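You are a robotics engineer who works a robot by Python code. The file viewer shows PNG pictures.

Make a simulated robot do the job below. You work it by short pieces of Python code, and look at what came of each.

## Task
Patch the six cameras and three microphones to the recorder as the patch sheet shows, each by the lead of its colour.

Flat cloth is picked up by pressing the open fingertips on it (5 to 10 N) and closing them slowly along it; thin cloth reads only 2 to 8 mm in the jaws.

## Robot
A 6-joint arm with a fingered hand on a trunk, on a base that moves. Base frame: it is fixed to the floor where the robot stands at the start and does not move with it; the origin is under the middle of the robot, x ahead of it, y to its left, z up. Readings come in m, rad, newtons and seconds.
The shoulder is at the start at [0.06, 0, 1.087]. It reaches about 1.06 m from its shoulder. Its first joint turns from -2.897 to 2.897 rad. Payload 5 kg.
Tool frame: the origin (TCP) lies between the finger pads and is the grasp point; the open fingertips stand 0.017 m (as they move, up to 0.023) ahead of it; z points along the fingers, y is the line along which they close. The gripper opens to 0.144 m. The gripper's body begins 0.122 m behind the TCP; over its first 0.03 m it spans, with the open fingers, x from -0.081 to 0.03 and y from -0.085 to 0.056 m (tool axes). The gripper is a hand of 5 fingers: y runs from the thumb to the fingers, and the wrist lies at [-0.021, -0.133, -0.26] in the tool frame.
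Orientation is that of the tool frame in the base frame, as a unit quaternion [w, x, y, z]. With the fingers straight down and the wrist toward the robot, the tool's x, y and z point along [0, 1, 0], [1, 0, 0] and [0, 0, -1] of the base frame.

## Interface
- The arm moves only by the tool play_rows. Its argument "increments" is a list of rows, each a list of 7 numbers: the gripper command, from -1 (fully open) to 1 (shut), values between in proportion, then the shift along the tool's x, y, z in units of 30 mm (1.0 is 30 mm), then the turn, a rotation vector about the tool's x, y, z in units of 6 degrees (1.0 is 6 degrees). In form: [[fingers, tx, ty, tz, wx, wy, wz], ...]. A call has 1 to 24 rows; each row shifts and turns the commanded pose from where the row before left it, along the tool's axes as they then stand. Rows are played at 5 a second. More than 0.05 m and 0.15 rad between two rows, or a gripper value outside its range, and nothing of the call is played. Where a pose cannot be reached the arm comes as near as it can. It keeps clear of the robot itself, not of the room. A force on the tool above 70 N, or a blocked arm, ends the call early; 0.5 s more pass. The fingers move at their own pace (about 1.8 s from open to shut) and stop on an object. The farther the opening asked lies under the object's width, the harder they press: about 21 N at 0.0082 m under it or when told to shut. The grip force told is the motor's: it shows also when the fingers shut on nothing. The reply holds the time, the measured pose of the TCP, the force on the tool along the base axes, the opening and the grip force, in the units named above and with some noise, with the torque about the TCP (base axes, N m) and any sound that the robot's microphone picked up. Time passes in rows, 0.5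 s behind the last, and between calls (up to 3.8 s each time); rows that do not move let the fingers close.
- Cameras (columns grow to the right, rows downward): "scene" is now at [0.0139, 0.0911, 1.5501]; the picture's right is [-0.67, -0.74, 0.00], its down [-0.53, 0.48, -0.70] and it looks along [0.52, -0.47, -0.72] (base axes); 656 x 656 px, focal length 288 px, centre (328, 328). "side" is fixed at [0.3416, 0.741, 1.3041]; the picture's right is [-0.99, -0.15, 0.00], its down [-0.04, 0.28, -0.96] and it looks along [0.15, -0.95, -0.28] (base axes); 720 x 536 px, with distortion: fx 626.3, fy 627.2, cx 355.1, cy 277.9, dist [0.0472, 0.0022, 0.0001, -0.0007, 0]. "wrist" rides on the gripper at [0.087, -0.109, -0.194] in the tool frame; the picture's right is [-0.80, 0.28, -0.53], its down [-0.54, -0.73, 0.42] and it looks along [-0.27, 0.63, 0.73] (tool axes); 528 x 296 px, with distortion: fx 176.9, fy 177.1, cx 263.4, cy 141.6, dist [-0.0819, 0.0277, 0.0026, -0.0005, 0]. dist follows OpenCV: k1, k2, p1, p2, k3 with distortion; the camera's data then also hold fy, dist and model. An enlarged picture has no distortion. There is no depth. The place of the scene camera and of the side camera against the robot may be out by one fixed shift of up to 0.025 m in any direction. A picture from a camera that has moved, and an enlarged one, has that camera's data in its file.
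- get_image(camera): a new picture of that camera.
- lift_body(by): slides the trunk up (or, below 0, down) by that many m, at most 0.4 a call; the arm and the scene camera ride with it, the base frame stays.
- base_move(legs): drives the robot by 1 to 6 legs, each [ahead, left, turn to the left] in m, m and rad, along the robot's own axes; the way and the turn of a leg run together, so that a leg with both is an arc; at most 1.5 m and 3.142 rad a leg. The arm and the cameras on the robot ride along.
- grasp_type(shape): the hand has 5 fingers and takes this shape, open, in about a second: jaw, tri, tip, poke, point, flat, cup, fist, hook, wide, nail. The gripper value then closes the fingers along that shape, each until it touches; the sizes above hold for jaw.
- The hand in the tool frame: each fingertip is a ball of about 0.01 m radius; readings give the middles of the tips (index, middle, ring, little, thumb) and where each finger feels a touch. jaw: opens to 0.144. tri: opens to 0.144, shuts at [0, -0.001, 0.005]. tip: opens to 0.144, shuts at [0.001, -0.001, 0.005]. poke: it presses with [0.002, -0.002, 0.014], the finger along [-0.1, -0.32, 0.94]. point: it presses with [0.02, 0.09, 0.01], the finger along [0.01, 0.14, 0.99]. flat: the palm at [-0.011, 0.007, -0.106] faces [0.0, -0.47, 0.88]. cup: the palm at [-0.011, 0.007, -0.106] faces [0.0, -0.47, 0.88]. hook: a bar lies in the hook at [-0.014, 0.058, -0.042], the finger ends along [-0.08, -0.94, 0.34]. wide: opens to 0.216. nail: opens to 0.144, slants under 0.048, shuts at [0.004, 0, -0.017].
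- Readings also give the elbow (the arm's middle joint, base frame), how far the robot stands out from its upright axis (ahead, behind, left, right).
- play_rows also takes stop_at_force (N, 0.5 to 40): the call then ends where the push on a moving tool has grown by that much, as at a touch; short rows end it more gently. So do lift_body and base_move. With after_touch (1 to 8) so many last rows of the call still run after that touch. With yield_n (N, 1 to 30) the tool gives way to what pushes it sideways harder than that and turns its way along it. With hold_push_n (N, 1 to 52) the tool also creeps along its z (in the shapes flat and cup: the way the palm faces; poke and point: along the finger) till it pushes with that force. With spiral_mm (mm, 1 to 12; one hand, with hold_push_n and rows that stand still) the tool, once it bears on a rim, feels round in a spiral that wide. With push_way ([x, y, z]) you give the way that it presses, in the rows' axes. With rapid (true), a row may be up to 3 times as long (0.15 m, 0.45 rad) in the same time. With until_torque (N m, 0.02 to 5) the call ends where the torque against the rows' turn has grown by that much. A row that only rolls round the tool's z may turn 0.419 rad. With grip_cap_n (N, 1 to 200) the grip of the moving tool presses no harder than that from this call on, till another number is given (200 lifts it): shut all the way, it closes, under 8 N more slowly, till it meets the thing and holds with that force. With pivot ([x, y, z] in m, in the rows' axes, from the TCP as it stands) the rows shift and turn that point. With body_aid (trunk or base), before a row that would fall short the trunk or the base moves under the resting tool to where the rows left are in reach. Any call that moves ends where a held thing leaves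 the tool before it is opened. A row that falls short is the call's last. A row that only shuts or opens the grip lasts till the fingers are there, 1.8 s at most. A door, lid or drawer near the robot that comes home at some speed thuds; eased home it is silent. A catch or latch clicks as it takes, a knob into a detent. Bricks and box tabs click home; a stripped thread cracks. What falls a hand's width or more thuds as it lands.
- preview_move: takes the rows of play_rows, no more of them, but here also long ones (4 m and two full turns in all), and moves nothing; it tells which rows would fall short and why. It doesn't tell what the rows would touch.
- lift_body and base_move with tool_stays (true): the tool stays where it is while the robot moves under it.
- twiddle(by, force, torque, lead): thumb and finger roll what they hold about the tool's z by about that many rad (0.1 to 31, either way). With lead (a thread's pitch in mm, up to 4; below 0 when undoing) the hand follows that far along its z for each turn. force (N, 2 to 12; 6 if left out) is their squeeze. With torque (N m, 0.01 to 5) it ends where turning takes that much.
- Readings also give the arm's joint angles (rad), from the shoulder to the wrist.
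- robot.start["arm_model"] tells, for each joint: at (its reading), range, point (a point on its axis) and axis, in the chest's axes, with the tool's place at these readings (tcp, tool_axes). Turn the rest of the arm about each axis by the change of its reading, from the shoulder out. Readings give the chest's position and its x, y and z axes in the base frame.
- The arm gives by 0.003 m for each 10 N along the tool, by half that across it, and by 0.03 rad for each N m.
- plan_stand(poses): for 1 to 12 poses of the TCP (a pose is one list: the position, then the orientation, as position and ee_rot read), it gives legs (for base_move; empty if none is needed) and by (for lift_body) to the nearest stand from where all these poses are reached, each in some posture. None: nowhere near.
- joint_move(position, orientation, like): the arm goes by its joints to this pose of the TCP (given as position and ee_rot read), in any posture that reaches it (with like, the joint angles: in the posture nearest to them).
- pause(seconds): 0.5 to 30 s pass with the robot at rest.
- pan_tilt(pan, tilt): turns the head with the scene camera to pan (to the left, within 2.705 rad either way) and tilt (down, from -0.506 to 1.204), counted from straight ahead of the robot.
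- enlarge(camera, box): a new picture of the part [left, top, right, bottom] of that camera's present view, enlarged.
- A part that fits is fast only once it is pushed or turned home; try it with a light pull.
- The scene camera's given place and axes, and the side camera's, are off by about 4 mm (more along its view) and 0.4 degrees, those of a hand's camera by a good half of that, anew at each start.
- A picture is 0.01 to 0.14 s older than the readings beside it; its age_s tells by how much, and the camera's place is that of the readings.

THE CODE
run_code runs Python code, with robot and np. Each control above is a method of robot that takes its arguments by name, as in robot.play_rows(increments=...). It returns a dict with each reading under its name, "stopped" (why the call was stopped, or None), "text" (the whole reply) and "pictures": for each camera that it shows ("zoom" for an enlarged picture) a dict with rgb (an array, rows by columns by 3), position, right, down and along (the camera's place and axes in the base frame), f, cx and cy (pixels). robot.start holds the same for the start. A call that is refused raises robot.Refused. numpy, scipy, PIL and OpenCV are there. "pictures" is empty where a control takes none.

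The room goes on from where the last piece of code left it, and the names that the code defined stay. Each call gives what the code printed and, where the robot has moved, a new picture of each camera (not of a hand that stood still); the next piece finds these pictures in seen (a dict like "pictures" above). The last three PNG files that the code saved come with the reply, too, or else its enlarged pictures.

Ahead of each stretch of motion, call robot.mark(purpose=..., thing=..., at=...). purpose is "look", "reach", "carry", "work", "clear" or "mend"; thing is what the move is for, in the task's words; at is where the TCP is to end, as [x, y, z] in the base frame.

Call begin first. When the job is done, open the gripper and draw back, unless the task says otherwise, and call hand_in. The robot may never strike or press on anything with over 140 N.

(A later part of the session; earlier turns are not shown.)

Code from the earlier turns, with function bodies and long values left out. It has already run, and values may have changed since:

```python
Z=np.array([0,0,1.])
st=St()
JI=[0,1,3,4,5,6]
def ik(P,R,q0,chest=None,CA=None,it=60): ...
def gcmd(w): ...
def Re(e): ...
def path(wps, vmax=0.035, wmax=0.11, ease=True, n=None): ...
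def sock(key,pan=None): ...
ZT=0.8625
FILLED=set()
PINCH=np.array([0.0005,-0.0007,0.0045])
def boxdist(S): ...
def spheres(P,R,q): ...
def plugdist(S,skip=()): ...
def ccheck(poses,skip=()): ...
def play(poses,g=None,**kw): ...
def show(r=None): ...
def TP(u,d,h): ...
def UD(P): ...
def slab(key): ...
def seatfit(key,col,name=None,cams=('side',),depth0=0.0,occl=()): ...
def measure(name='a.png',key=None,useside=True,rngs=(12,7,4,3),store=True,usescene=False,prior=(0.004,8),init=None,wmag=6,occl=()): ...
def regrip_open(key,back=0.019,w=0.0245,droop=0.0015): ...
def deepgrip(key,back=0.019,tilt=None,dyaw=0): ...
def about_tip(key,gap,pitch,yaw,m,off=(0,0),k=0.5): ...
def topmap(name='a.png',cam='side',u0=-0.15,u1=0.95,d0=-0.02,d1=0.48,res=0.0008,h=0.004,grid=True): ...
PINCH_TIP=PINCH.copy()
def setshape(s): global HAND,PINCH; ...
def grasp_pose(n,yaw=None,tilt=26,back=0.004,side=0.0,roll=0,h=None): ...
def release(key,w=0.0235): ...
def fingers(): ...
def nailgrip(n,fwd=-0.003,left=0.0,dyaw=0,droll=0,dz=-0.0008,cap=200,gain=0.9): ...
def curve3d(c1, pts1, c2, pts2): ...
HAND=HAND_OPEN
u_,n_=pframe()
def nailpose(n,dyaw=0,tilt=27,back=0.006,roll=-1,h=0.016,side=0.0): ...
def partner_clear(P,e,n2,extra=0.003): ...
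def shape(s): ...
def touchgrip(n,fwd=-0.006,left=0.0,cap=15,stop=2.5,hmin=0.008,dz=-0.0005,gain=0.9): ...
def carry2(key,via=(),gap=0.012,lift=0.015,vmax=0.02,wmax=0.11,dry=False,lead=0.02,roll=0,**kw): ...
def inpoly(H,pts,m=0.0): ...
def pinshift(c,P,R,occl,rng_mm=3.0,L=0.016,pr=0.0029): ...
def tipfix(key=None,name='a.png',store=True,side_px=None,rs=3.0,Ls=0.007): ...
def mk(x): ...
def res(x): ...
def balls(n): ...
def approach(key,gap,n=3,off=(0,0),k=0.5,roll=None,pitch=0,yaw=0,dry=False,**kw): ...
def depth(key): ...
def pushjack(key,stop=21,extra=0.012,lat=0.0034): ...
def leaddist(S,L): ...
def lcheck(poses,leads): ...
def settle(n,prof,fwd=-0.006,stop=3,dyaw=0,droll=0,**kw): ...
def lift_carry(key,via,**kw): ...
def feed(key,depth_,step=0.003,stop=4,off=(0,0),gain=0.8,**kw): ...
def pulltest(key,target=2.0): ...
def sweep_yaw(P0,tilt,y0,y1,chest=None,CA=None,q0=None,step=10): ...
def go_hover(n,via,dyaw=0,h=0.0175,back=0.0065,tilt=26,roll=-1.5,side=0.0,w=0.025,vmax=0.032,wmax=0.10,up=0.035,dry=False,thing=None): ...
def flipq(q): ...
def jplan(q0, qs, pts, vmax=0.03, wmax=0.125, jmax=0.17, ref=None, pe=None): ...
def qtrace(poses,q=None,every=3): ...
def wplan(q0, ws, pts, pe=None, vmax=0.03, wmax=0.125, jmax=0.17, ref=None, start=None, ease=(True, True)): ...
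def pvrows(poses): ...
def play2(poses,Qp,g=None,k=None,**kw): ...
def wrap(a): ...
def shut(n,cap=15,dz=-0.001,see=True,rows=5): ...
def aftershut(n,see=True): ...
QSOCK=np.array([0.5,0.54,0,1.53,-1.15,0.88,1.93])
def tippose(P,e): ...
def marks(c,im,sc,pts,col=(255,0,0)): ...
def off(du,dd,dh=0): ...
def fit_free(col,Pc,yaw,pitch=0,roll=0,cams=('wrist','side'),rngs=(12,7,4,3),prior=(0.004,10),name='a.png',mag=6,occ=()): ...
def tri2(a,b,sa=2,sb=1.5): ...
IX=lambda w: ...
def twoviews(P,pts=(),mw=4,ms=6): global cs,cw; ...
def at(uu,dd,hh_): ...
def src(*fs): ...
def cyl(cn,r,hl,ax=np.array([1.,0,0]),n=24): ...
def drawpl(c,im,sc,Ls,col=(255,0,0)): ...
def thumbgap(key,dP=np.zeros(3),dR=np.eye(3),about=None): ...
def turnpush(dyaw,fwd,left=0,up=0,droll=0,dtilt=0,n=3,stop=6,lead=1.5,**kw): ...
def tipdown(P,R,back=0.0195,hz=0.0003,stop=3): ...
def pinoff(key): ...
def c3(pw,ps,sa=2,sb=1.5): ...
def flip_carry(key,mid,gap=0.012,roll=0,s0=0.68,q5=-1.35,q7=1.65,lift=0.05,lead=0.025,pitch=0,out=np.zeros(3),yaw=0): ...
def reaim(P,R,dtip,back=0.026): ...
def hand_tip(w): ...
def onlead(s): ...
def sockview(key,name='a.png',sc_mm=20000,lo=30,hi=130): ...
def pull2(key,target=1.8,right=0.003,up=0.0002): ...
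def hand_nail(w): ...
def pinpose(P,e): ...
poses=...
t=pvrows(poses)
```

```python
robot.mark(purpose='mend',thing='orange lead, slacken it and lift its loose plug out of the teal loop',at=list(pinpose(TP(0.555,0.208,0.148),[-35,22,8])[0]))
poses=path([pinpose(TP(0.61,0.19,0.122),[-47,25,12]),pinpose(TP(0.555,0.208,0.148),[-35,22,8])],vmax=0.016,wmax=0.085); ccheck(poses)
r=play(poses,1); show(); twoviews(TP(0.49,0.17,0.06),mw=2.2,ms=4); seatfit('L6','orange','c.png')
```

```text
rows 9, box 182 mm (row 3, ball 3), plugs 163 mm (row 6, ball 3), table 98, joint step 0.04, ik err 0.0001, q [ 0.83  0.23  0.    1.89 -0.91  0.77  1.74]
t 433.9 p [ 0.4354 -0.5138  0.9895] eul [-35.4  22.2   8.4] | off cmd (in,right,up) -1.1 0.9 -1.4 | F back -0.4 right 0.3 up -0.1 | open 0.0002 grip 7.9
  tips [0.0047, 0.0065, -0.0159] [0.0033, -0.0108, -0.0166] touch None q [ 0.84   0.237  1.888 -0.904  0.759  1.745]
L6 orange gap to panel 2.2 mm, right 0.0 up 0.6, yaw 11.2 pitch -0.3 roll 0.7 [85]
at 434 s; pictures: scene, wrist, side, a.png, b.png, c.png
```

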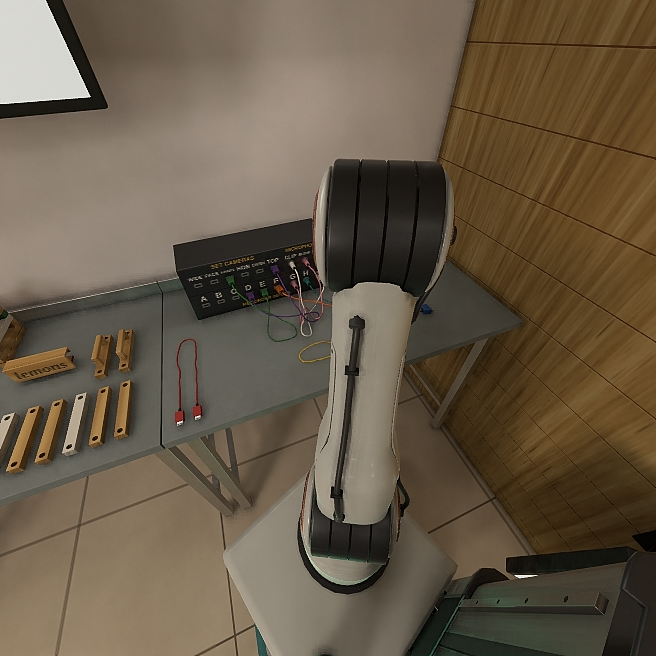

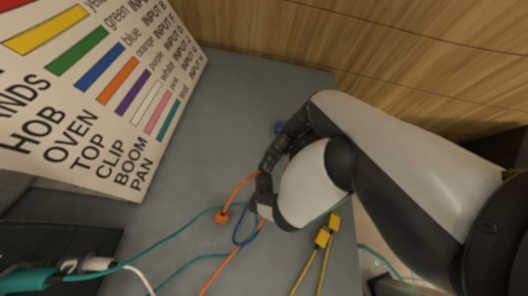

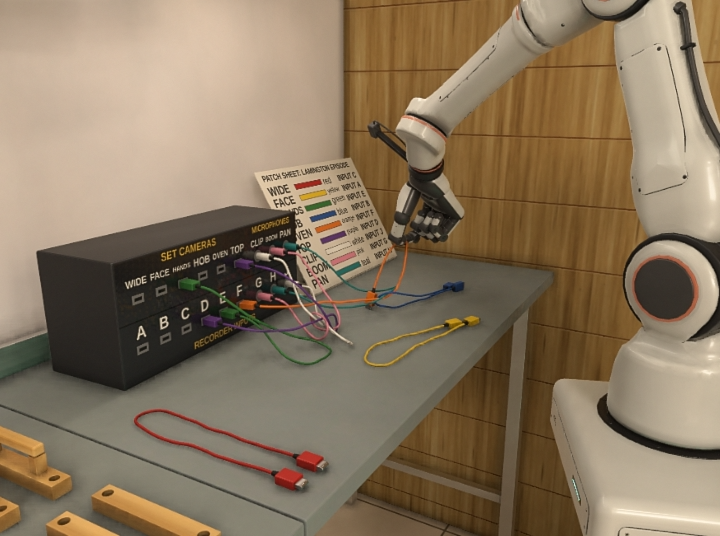

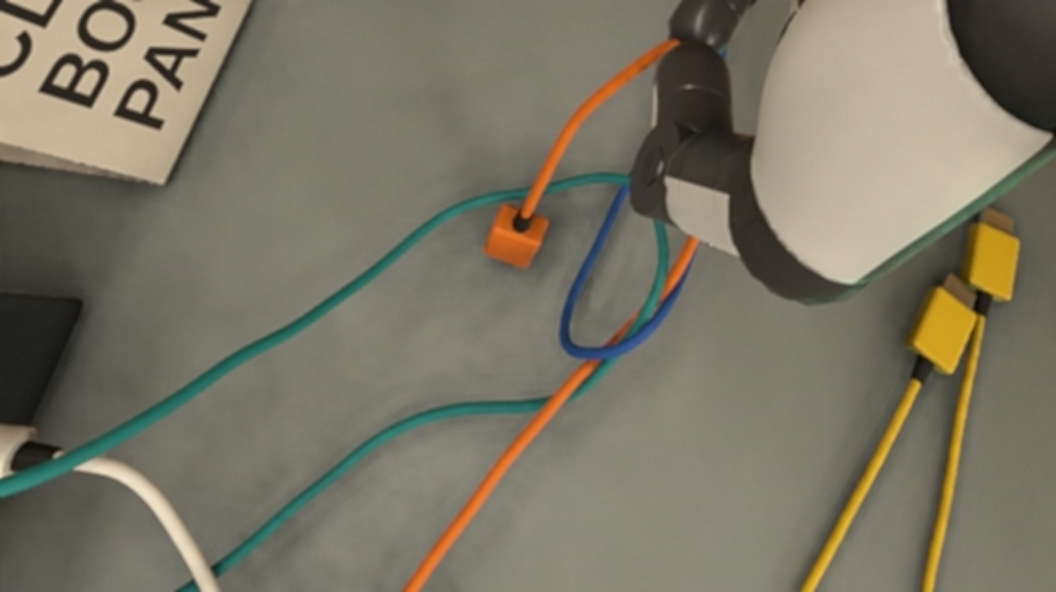

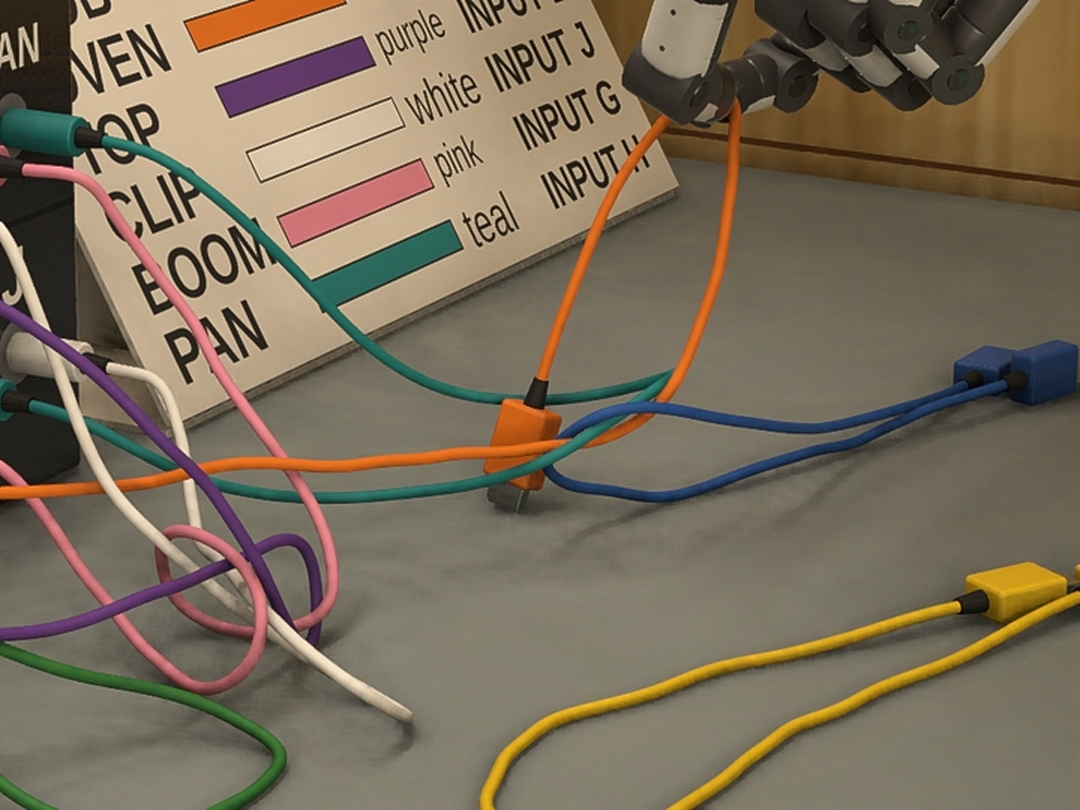

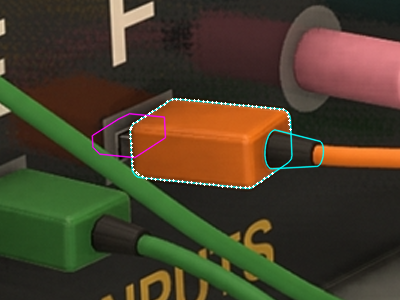

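```python
poses=path([pinpose(TP(0.505,0.215,0.19),[-28,21,5]),pinpose(TP(0.445,0.24,0.205),[-14,20,2])],vmax=0.016,wmax=0.085); ccheck(poses); _=qtrace(poses,every=3)
robot.mark(purpose='carry',thing='orange lead, loose plug to the free table at left',at=list(pinpose(TP(0.30,0.245,0.04),[10,20,0])[0]))
r=play(poses,1); show(); twoviews(TP(0.43,0.2,0.08),mw=2.0,ms=3.4)
```

```text
rows 11, box 191 mm (row 1, ball 3), plugs 163 mm (row 1, ball 3), table 140, joint step 0.04, ik err 0.0000, q [ 0.69 -0.08  0.    2.13 -0.91  0.76  1.53]
0 [0.55  0.204 0.136] [-35.  22.   8.] [ 0.82  0.22  1.89 -0.92  0.78  1.74]
3 [0.521 0.207 0.164] [-31.  21.   6.] [ 0.77  0.14  1.92 -0.93  0.84  1.68]
6 [0.483 0.22  0.181] [-24.  21.   4.] [ 0.72  0.03  2.01 -0.94  0.83  1.62]
9 [0.448 0.235 0.188] [-15.  20.   2.] [ 0.69 -0.07  2.12 -0.92  0.76  1.54]
10 [0.445 0.237 0.188] [-14.  20.   2.] [ 0.69 -0.08  2.13 -0.91  0.76  1.53]
t 436.6 p [ 0.4407 -0.4009  1.0466] eul [-14.2  20.3   2.4] | off cmd (in,right,up) 0.1 2.0 -1.1 | F back -0.4 right -0.4 up -0.3 | open 0.0002 grip 8.4
  tips [0.0047, 0.0065, -0.0159] [0.0033, -0.0108, -0.0166] touch None q [ 0.698 -0.079  2.124 -0.897  0.747  1.515]
at 437 s; pictures: scene, wrist, side, a.png, b.png
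```

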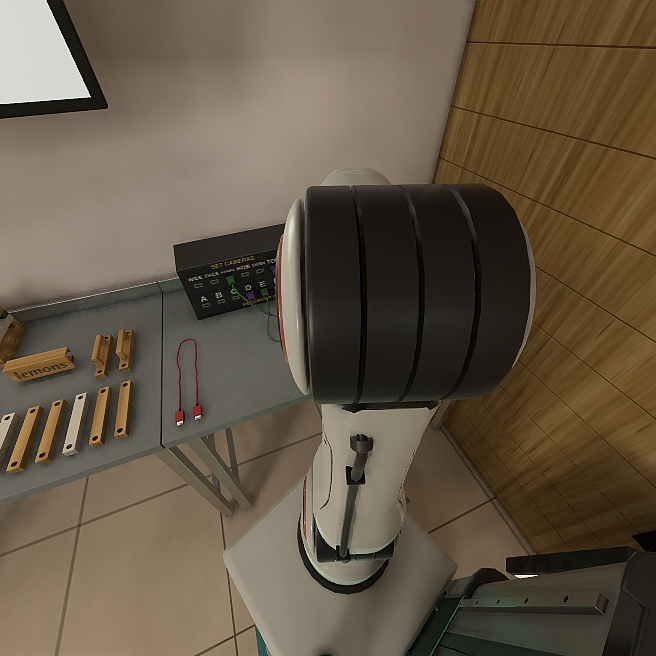

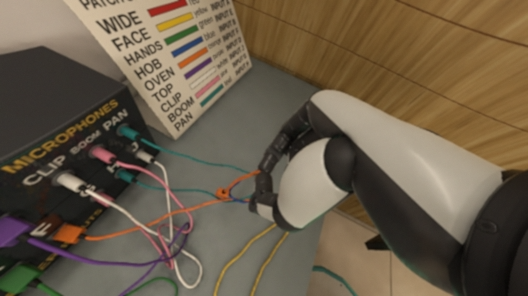

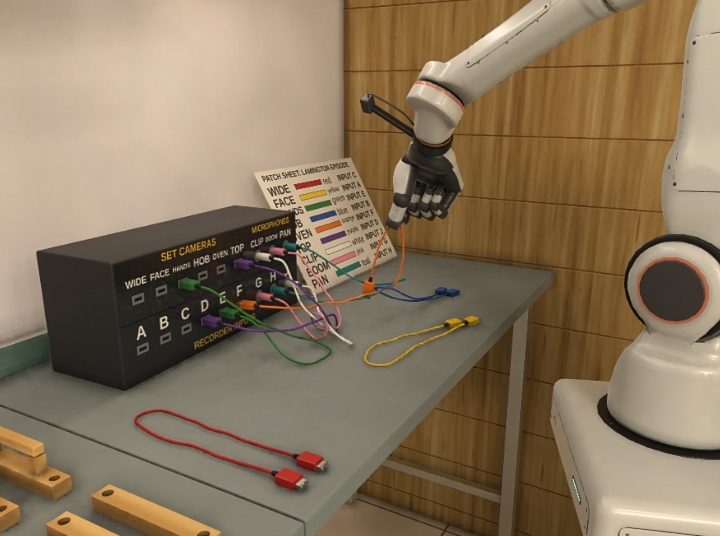

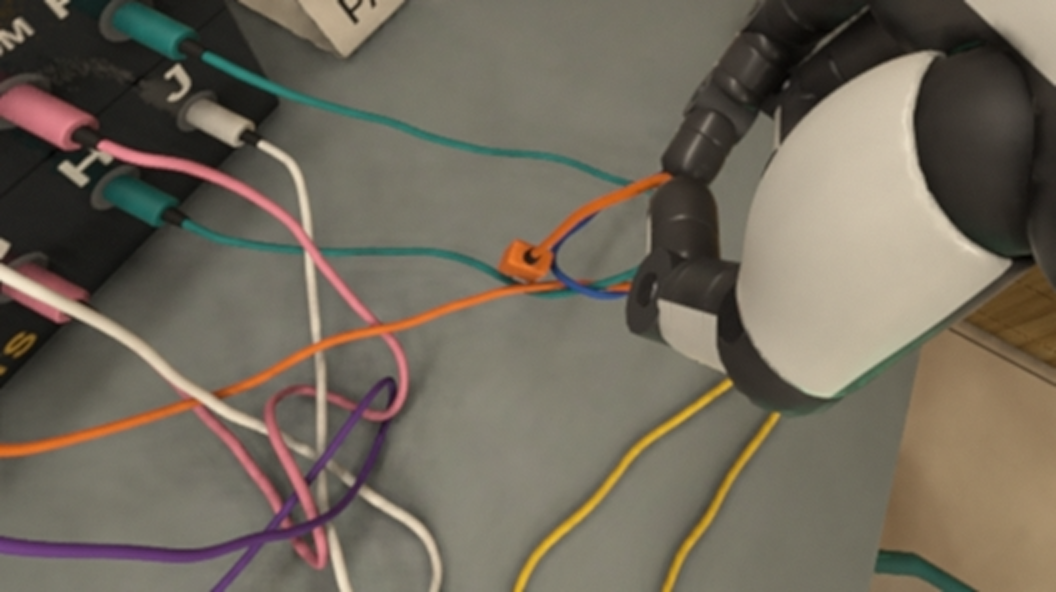

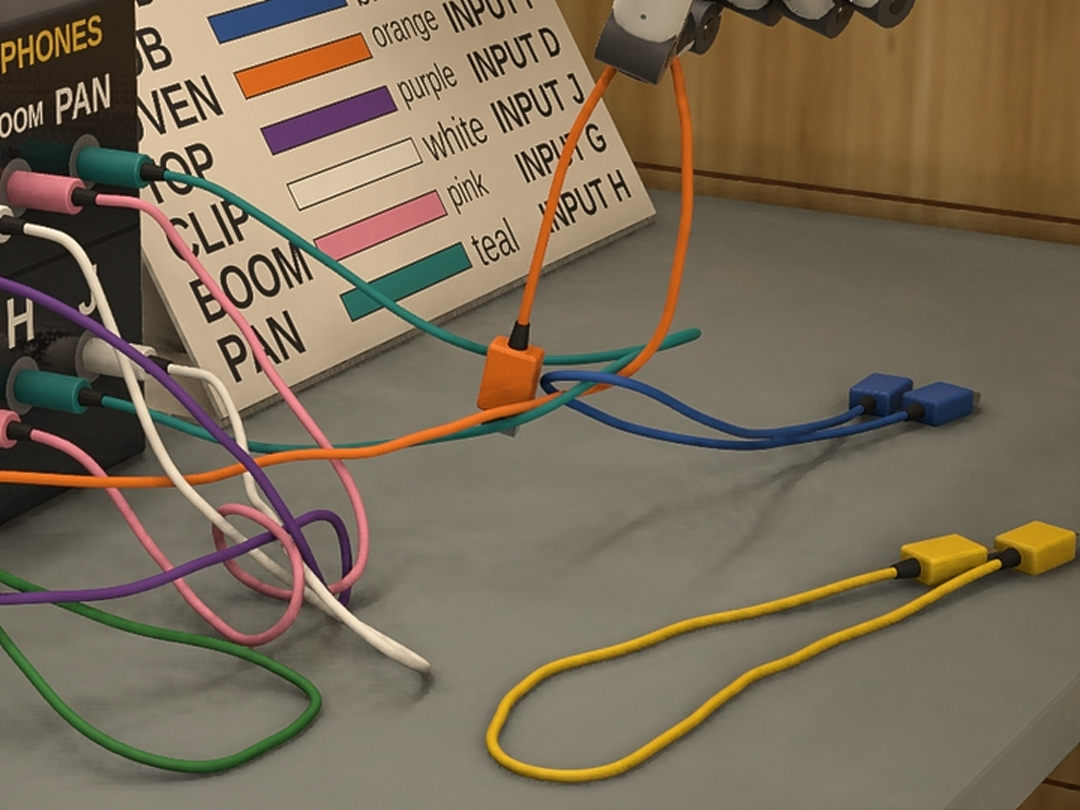

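```python
poses=path([pinpose(TP(0.415,0.25,0.228),[-12,29,2]),pinpose(TP(0.36,0.28,0.222),[-6,30,0])],vmax=0.014,wmax=0.085); ccheck(poses); _=qtrace(poses,every=3); t=pvrows(poses); print(t)
if 'every row' in t:
    r=play(poses,1); show(); twoviews(TP(0.37,0.22,0.08),mw=2.0,ms=3.2)
```

```text
rows 10, box 230 mm (row 0, ball 10), plugs 203 mm (row 0, ball 10), table 198, joint step 0.05, ik err 0.0000, q [ 0.58 -0.39  0.    2.42 -0.96  0.6   1.72]
0 [0.441 0.237 0.192] [-14.  21.   2.] [ 0.69 -0.1   2.15 -0.91  0.73  1.54]
3 [0.414 0.245 0.212] [-12.  29.   2.] [ 0.68 -0.24  2.27 -0.89  0.61  1.65]
6 [0.379 0.261 0.21 ] [-9. 30.  1.] [ 0.62 -0.33  2.36 -0.92  0.6   1.69]
9 [0.359 0.274 0.206] [-6. 30.  0.] [ 0.58 -0.39  2.42 -0.96  0.6   1.72]
9 [0.359 0.274 0.206] [-6. 30.  0.] [ 0.58 -0.39  2.42 -0.96  0.6   1.72]
every row is in reach
t 439.6 p [ 0.432  -0.3067  1.0656] eul [-6.4 30.3  0.3] | off cmd (in,right,up) -1.7 1.2 0.1 | F back 1.3 right 0.1 up 0.1 | open 0.0002 grip 8.2
  tips [0.0047, 0.0065, -0.0159] [0.0033, -0.0108, -0.0166] touch None q [ 0.59  -0.391  2.426 -0.949  0.581  1.719]
at 440 s; pictures: scene, wrist, side, a.png, b.png
```

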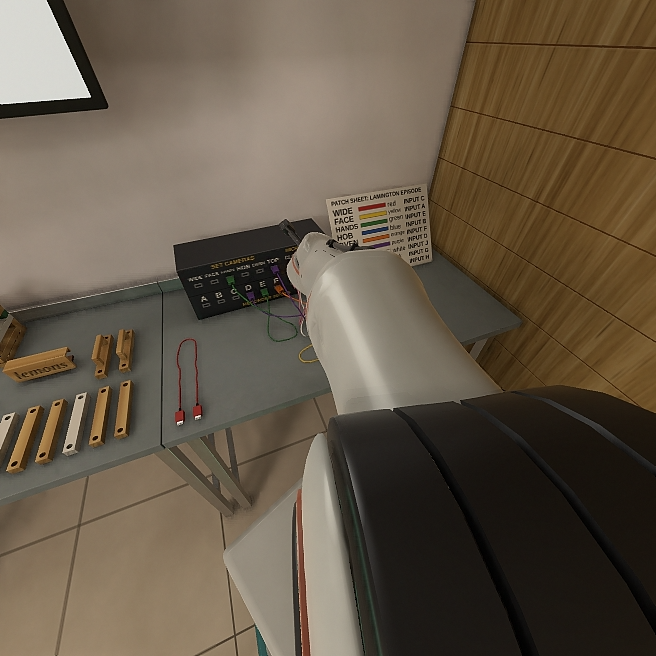

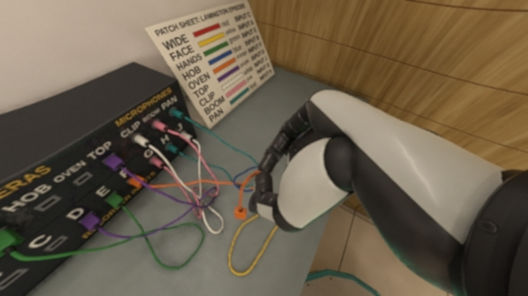

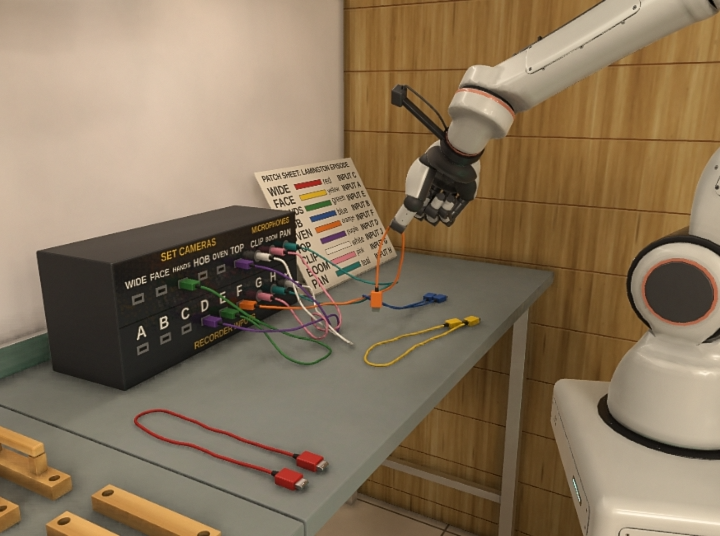

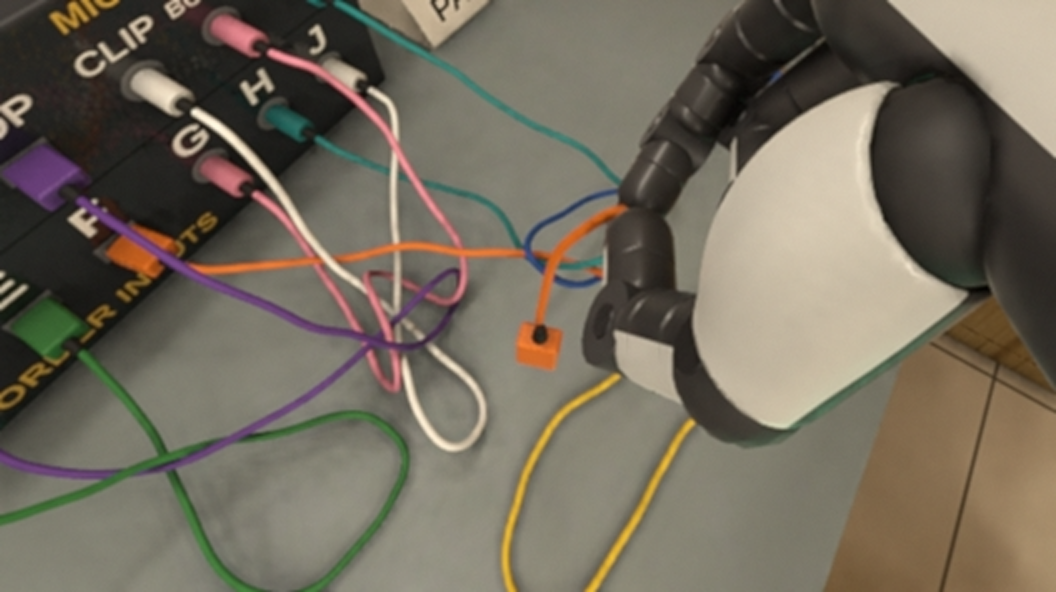

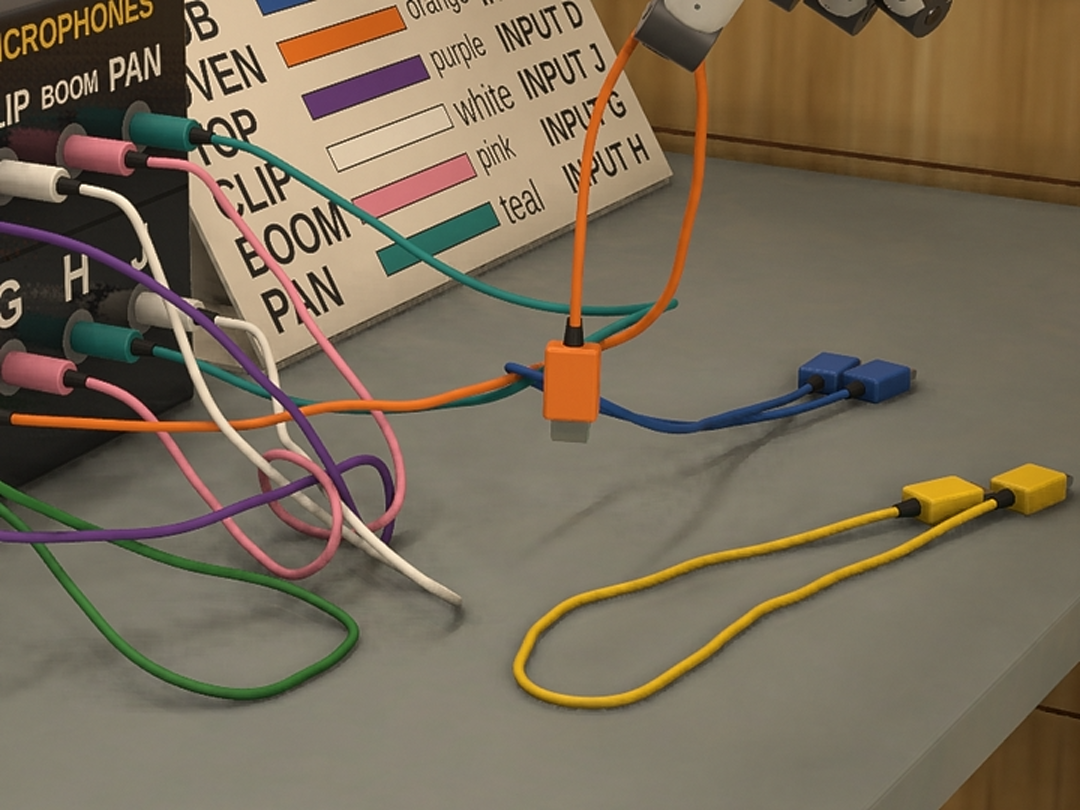

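```python
poses=path([pinpose(TP(0.28,0.28,0.19),[0,27,0]),pinpose(TP(0.208,0.278,0.158),[5,24,0]),pinpose(TP(0.212,0.277,0.143),[5,24,0]),pinpose(TP(0.238,0.275,0.122),[6,23,0])],vmax=0.016,wmax=0.085); ccheck(poses); _=qtrace(poses,every=3); t=pvrows(poses); print(t)
if 'every row' in t:
    r=play(poses,1); show(); twoviews(TP(0.24,0.25,0.05),mw=2.0,ms=3.0)
```

```text
rows 16, box 247 mm (row 15, ball 14), plugs 208 mm (row 15, ball 14), table 112, joint step 0.06, ik err 0.0000, q [ 0.24 -0.22  0.    2.53 -1.3   0.62  2.13]
0 [0.353 0.274 0.204] [-6. 30. -0.] [ 0.56 -0.39  2.43 -0.98  0.6   1.75]
3 [0.313 0.275 0.188] [-3. 28.  0.] [ 0.45 -0.39  2.46 -1.05  0.64  1.82]
6 [0.27  0.275 0.17 ] [ 1. 27.  0.] [ 0.32 -0.37  2.48 -1.12  0.7   1.9 ]
9 [0.225 0.274 0.157] [ 4. 25.  0.] [ 0.19 -0.33  2.48 -1.16  0.76  1.96]
12 [0.213 0.273 0.122] [ 5. 24. -0.] [ 0.16 -0.26  2.51 -1.26  0.71  2.11]
15 [0.237 0.271 0.105] [ 6. 23.  0.] [ 0.24 -0.22  2.53 -1.3   0.62  2.13]
15 [0.237 0.271 0.105] [ 6. 23.  0.] [ 0.24 -0.22  2.53 -1.3   0.62  2.13]
every row is in reach
t 447.5 p [ 0.4761 -0.1924  0.9671] eul [ 5.7 23.6 -0. ] | off cmd (in,right,up) -0.0 1.1 2.2 | F back -0.6 right 1.1 up -0.6 | open 0.0002 grip 8.3
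  tips [0.0047, 0.0065, -0.0159] [0.0033, -0.0108, -0.0166] touch None q [ 0.253 -0.232  2.529 -1.293  0.607  2.133]
at 448 s; pictures: scene, wrist, side, a.png, b.png
```

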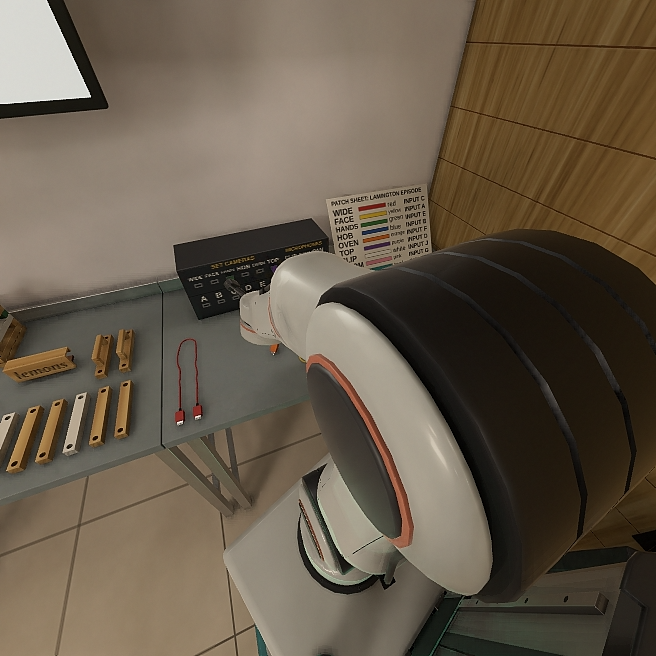

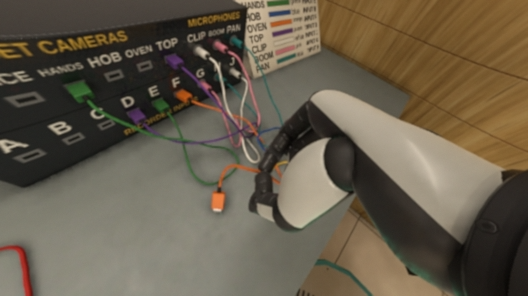

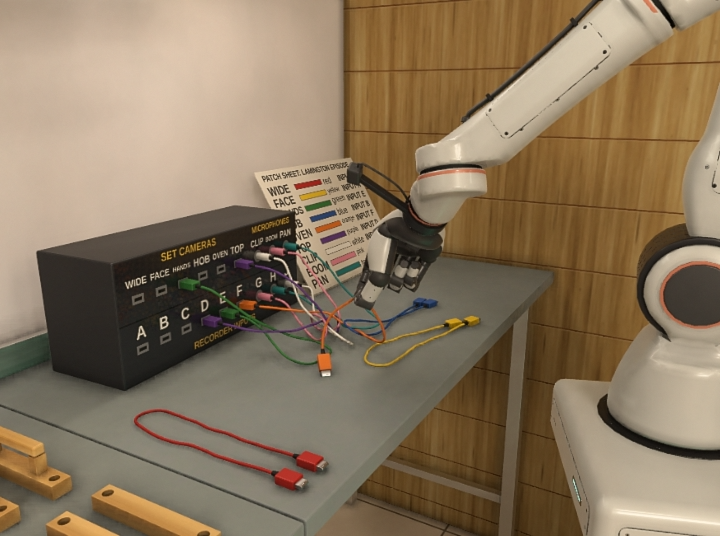

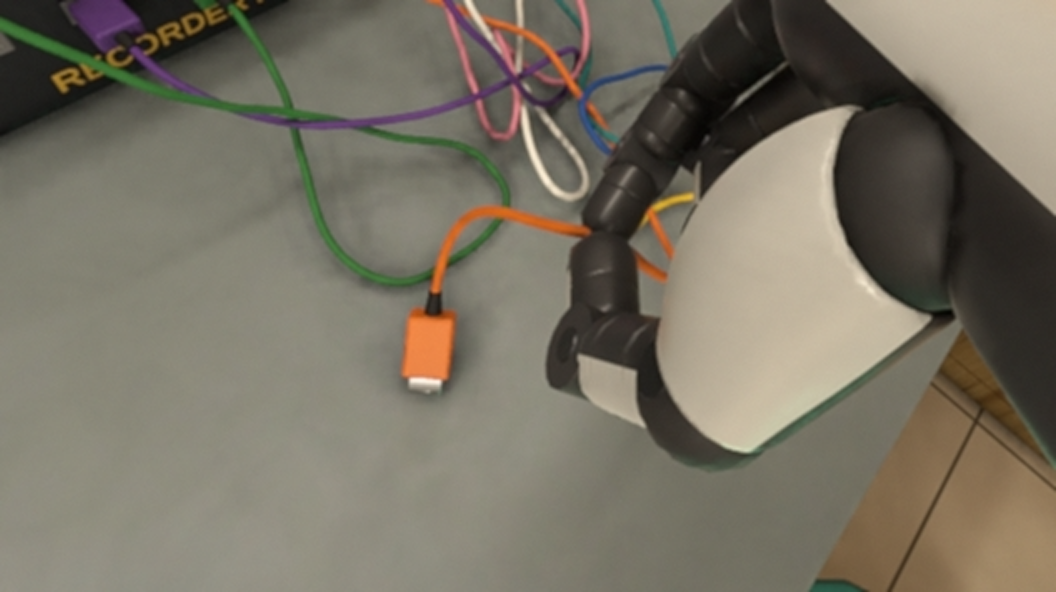

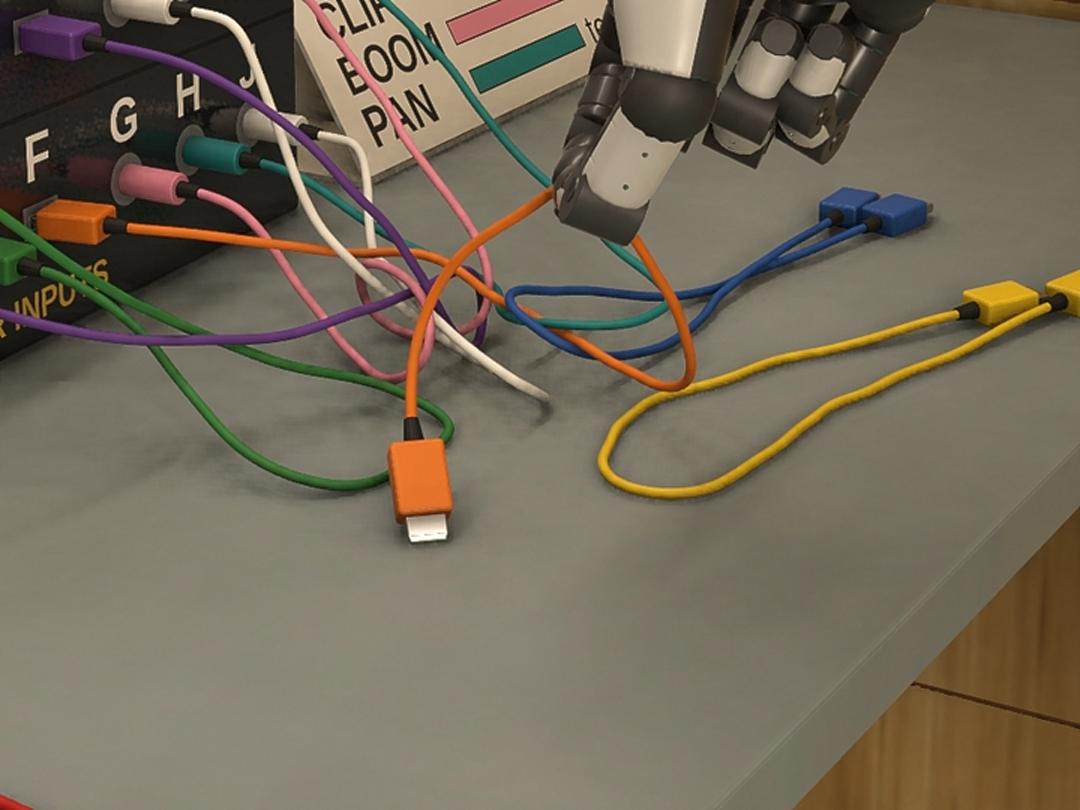

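```python
F0=set(FILLED); FILLED|={'U5','U4'}; H0,PN0=HAND,PINCH; HAND,PINCH=hand_tip(0.024),PINCH_TIP
for tl in (26,32,38,44):
  for y,ro in ((-19,0),(-12,0)):
    P,e=tippose(sock('L6')-n_*0.019,[y,tl,ro]); q,err=ik(P,Re(e),QSOCK); S=spheres(P,Re(e),q); dp=plugdist(S,('L6',))
    up=[plugdist(S,[k for k in FILLED if k!=kk]).min() for kk in ('U4','U5','U6','U7','L5','L7')]
    print(tl,y,q[JI].round(2),round(err,4),np.round(np.array(up)*1000),'box',round(boxdist(S).min()*1000),'low',round(((S[:,2]-S[:,3]).min()-ZT)*1000))
FILLED.clear(); FILLED|=F0; HAND,PINCH=H0,PN0
eT=[42,24,2]; GT=TP(0.30,0.248,0.04); P1,_=pinpose(GT,eT); qg,err=ik(P1,Re(eT),[0.7,0.1,0,2.3,-1.4,-0.4,1.9]); print(qg.round(2),err)
poses,Qp=wplan(st.q.copy(),[(0.62,(-1.4,0,2.0)),(1,qg[4:7])],[(0.5,TP(0.272,0.258,0.085)),(1.0,GT)],pe=(P1,Re(eT)),vmax=0.014,wmax=0.1)
ccheck(poses); _=qtrace(poses,every=2); print(pvrows(poses))
```

```text
26 -19 [ 0.25  0.58  1.65 -1.28  0.97  2.24] 0.0 [35. -2. 20.  1. -1.  8.] box 7 low 40
26 -12 [ 0.28  0.54  1.71 -1.29  0.83  2.23] 0.0 [41.  4. 18. -5. -0.  7.] box 6 low 40
32 -19 [ 0.25  0.55  1.74 -1.41  0.88  2.48] 0.0 [39.  5. 24.  7. -2.  8.] box 6 low 40
32 -12 [ 0.28  0.51  1.8  -1.46  0.74  2.49] 0.0001 [45. 12. 23. -0. -0.  7.] box 6 low 40
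38 -19 [ 0.25  0.53  1.83 -1.58  0.83  2.74] 0.0001 [43. 13. 30. 14. -2.  7.] box 6 low 40
38 -12 [ 0.29  0.5   1.88 -1.67  0.7   2.79] 0.0001 [51. 19. 28.  7. -0.  6.] box 6 low 40
44 -19 [ 0.24  0.53  1.9  -1.78  0.82  3.  ] 0.0018 [48. 22. 36. 21. -2.  7.] box 5 low 41
44 -12 [ 0.29  0.49  1.95 -1.92  0.69  3.  ] 0.0287 [56. 27. 34. 15. -0.  5.] box 5 low 41
[ 0.79  0.13  0.    2.42 -1.27 -0.37  1.73] 4.441372156996837e-06
rows 10, box 185 mm (row 9, ball 14), plugs 144 mm (row 9, ball 14), table 29, joint step 0.13, ik err 0.0001, q [ 0.79  0.13  0.    2.42 -1.27 -0.37  1.73]
0 [0.24  0.269 0.102] [ 8. 23. -0.] [ 0.27 -0.22  2.53 -1.32  0.57  2.13]
2 [0.256 0.261 0.086] [17. 22. -0.] [ 0.4  -0.17  2.54 -1.38  0.35  2.1 ]
4 [0.271 0.255 0.066] [25. 21.  1.] [ 0.55 -0.09  2.51 -1.4   0.1   2.04]
6 [0.285 0.25  0.045] [33. 22.  3.] [ 0.68  0.01  2.46 -1.38 -0.15  1.92]
8 [0.295 0.247 0.026] [41. 24.  2.] [ 0.78  0.11  2.42 -1.28 -0.34  1.76]
9 [0.296 0.246 0.023] [42. 24.  2.] [ 0.79  0.13  2.42 -1.27 -0.37  1.73]
every row is in reach
at 448 s; pictures: scene, wrist, side
```

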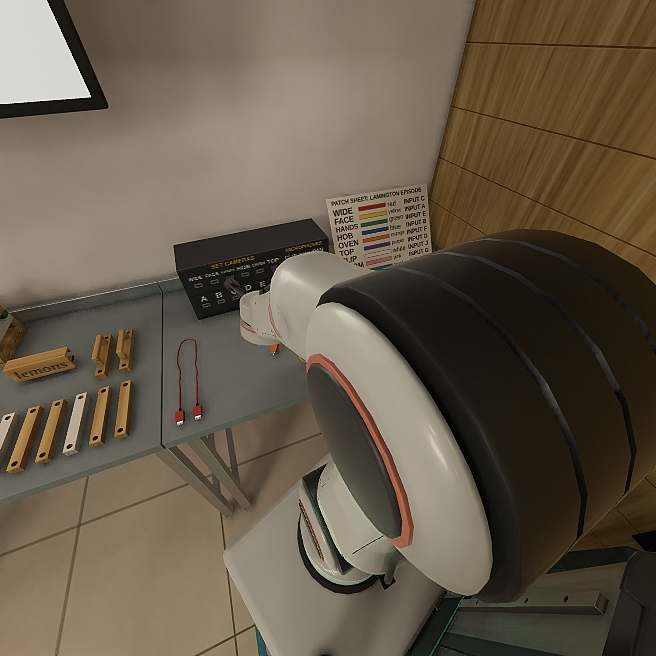

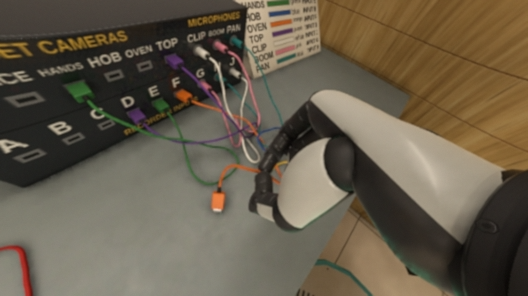

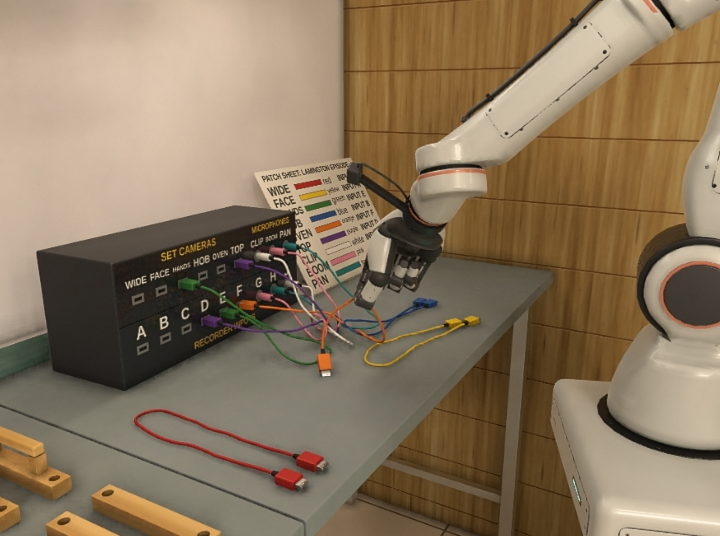

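```python
r=play2(poses,Qp,1); twoviews(TP(0.23,0.25,0.02),mw=2.6,ms=4.0)
```

```text
after row 10 q [ 0.8   0.13  2.42 -1.24 -0.38  1.71] off plan 0.03 None
t 450.0 p [ 0.4824 -0.2572  0.8822] eul [42.  24.4  1.7] | off cmd (in,right,up) 1.8 0.9 -0.7 | F back 0.7 right 0.1 up 0.2 | open 0.0002 grip 7.5
  tips [0.0047, 0.0065, -0.0159] [0.0033, -0.0108, -0.0166] touch None q [ 0.798  0.131  2.417 -1.239 -0.377  1.707]
at 450 s; pictures: scene, wrist, side, a.png, b.png
```

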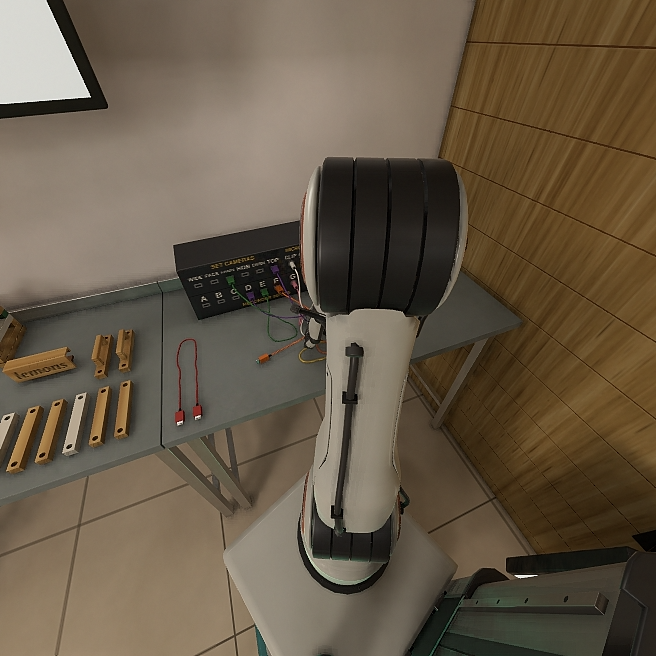

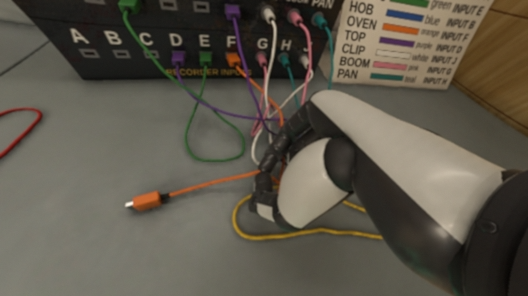

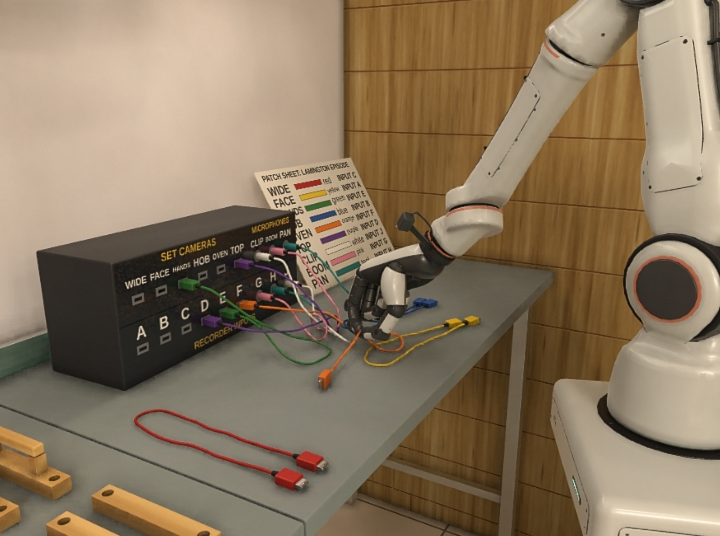

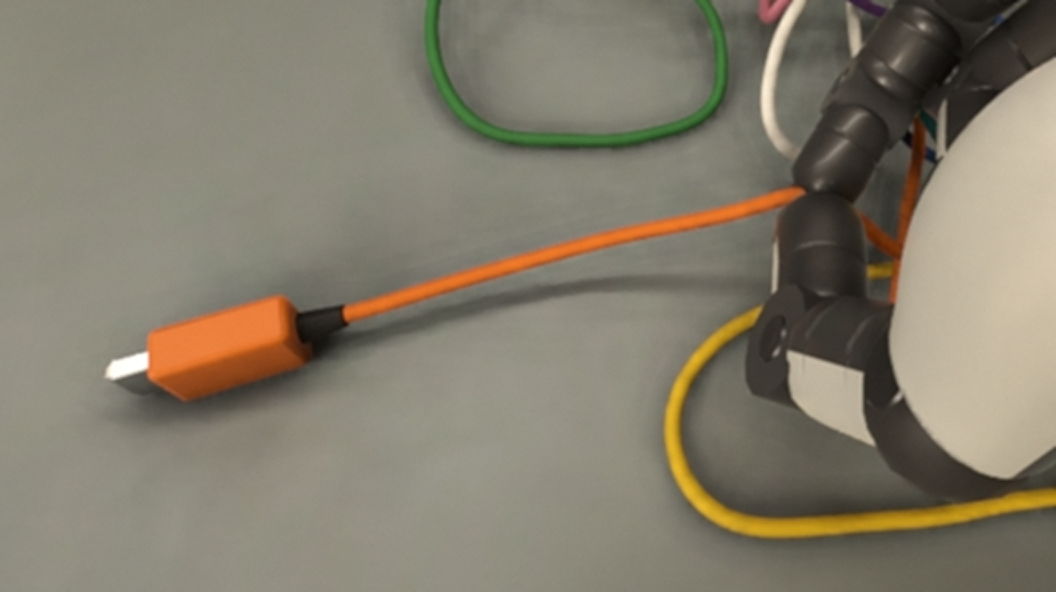

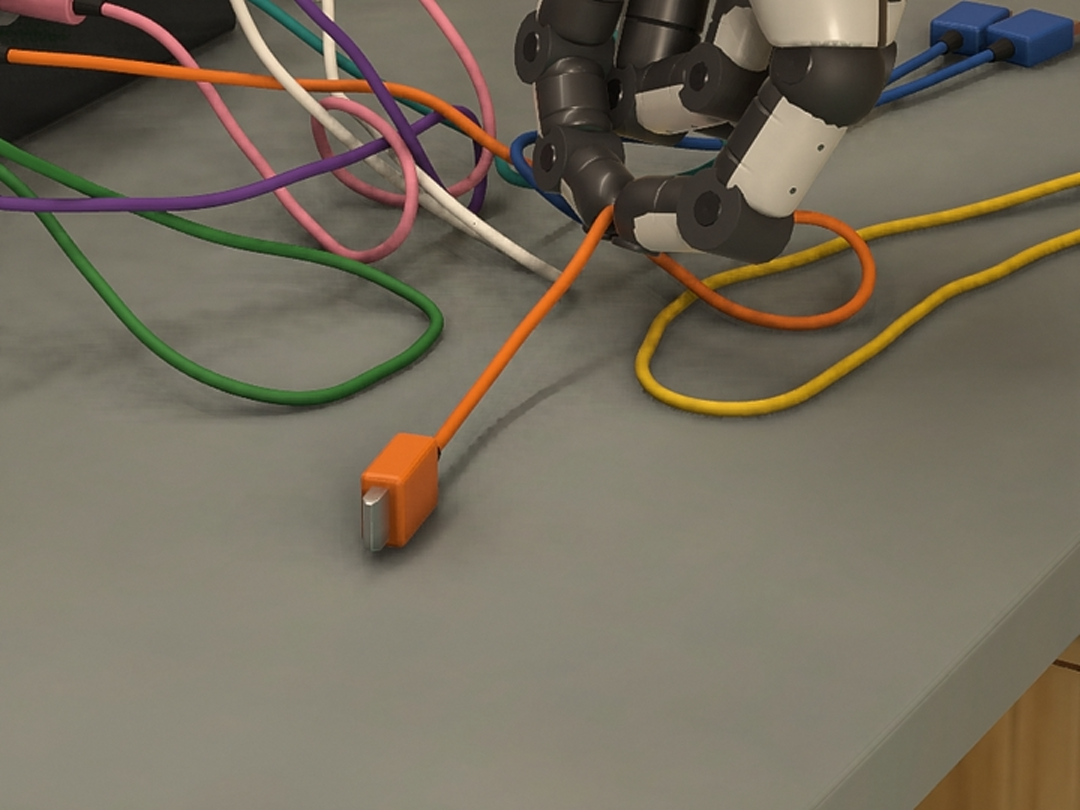

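```python
robot.mark(purpose='clear',thing='orange lead',at=list(st.p+Z*0.04))
r=play([(st.cp,st.cR)],gcmd(0.028)); pin=st.cp+st.cR@PINCH
poses=path([pinpose(pin+Z*0.025-u_*0.004,[46,24,1]),pinpose(TP(0.235,0.255,0.085),[64,25,0])],vmax=0.022,wmax=0.1); ccheck(poses)
robot.mark(purpose='reach',thing='orange lead, loose plug',at=list(TP(0.16,0.25,0.0)))
r=play(poses); show(); twoviews(TP(0.22,0.25,0.015),mw=2.6,ms=3.6)
```

```text
rows 7, box 180 mm (row 3, ball 14), plugs 140 mm (row 4, ball 14), table 37, joint step 0.13, ik err 0.0000, q [ 0.76  0.05  0.    2.37 -1.64 -0.63  2.  ]
t 453.2 p [ 0.4963 -0.1928  0.9287] eul [64.2 24.9 -0.5] | off cmd (in,right,up) 1.9 1.1 0.7 | F back 0.1 right 1.3 up 0.4 | open 0.0283 grip 0.0
  tips [0.0031, 0.0254, -0.0153] [0.0027, -0.026, -0.0175] touch None q [ 0.768  0.052  2.37  -1.634 -0.635  1.993]
at 453 s; pictures: scene, wrist, side, a.png, b.png
```

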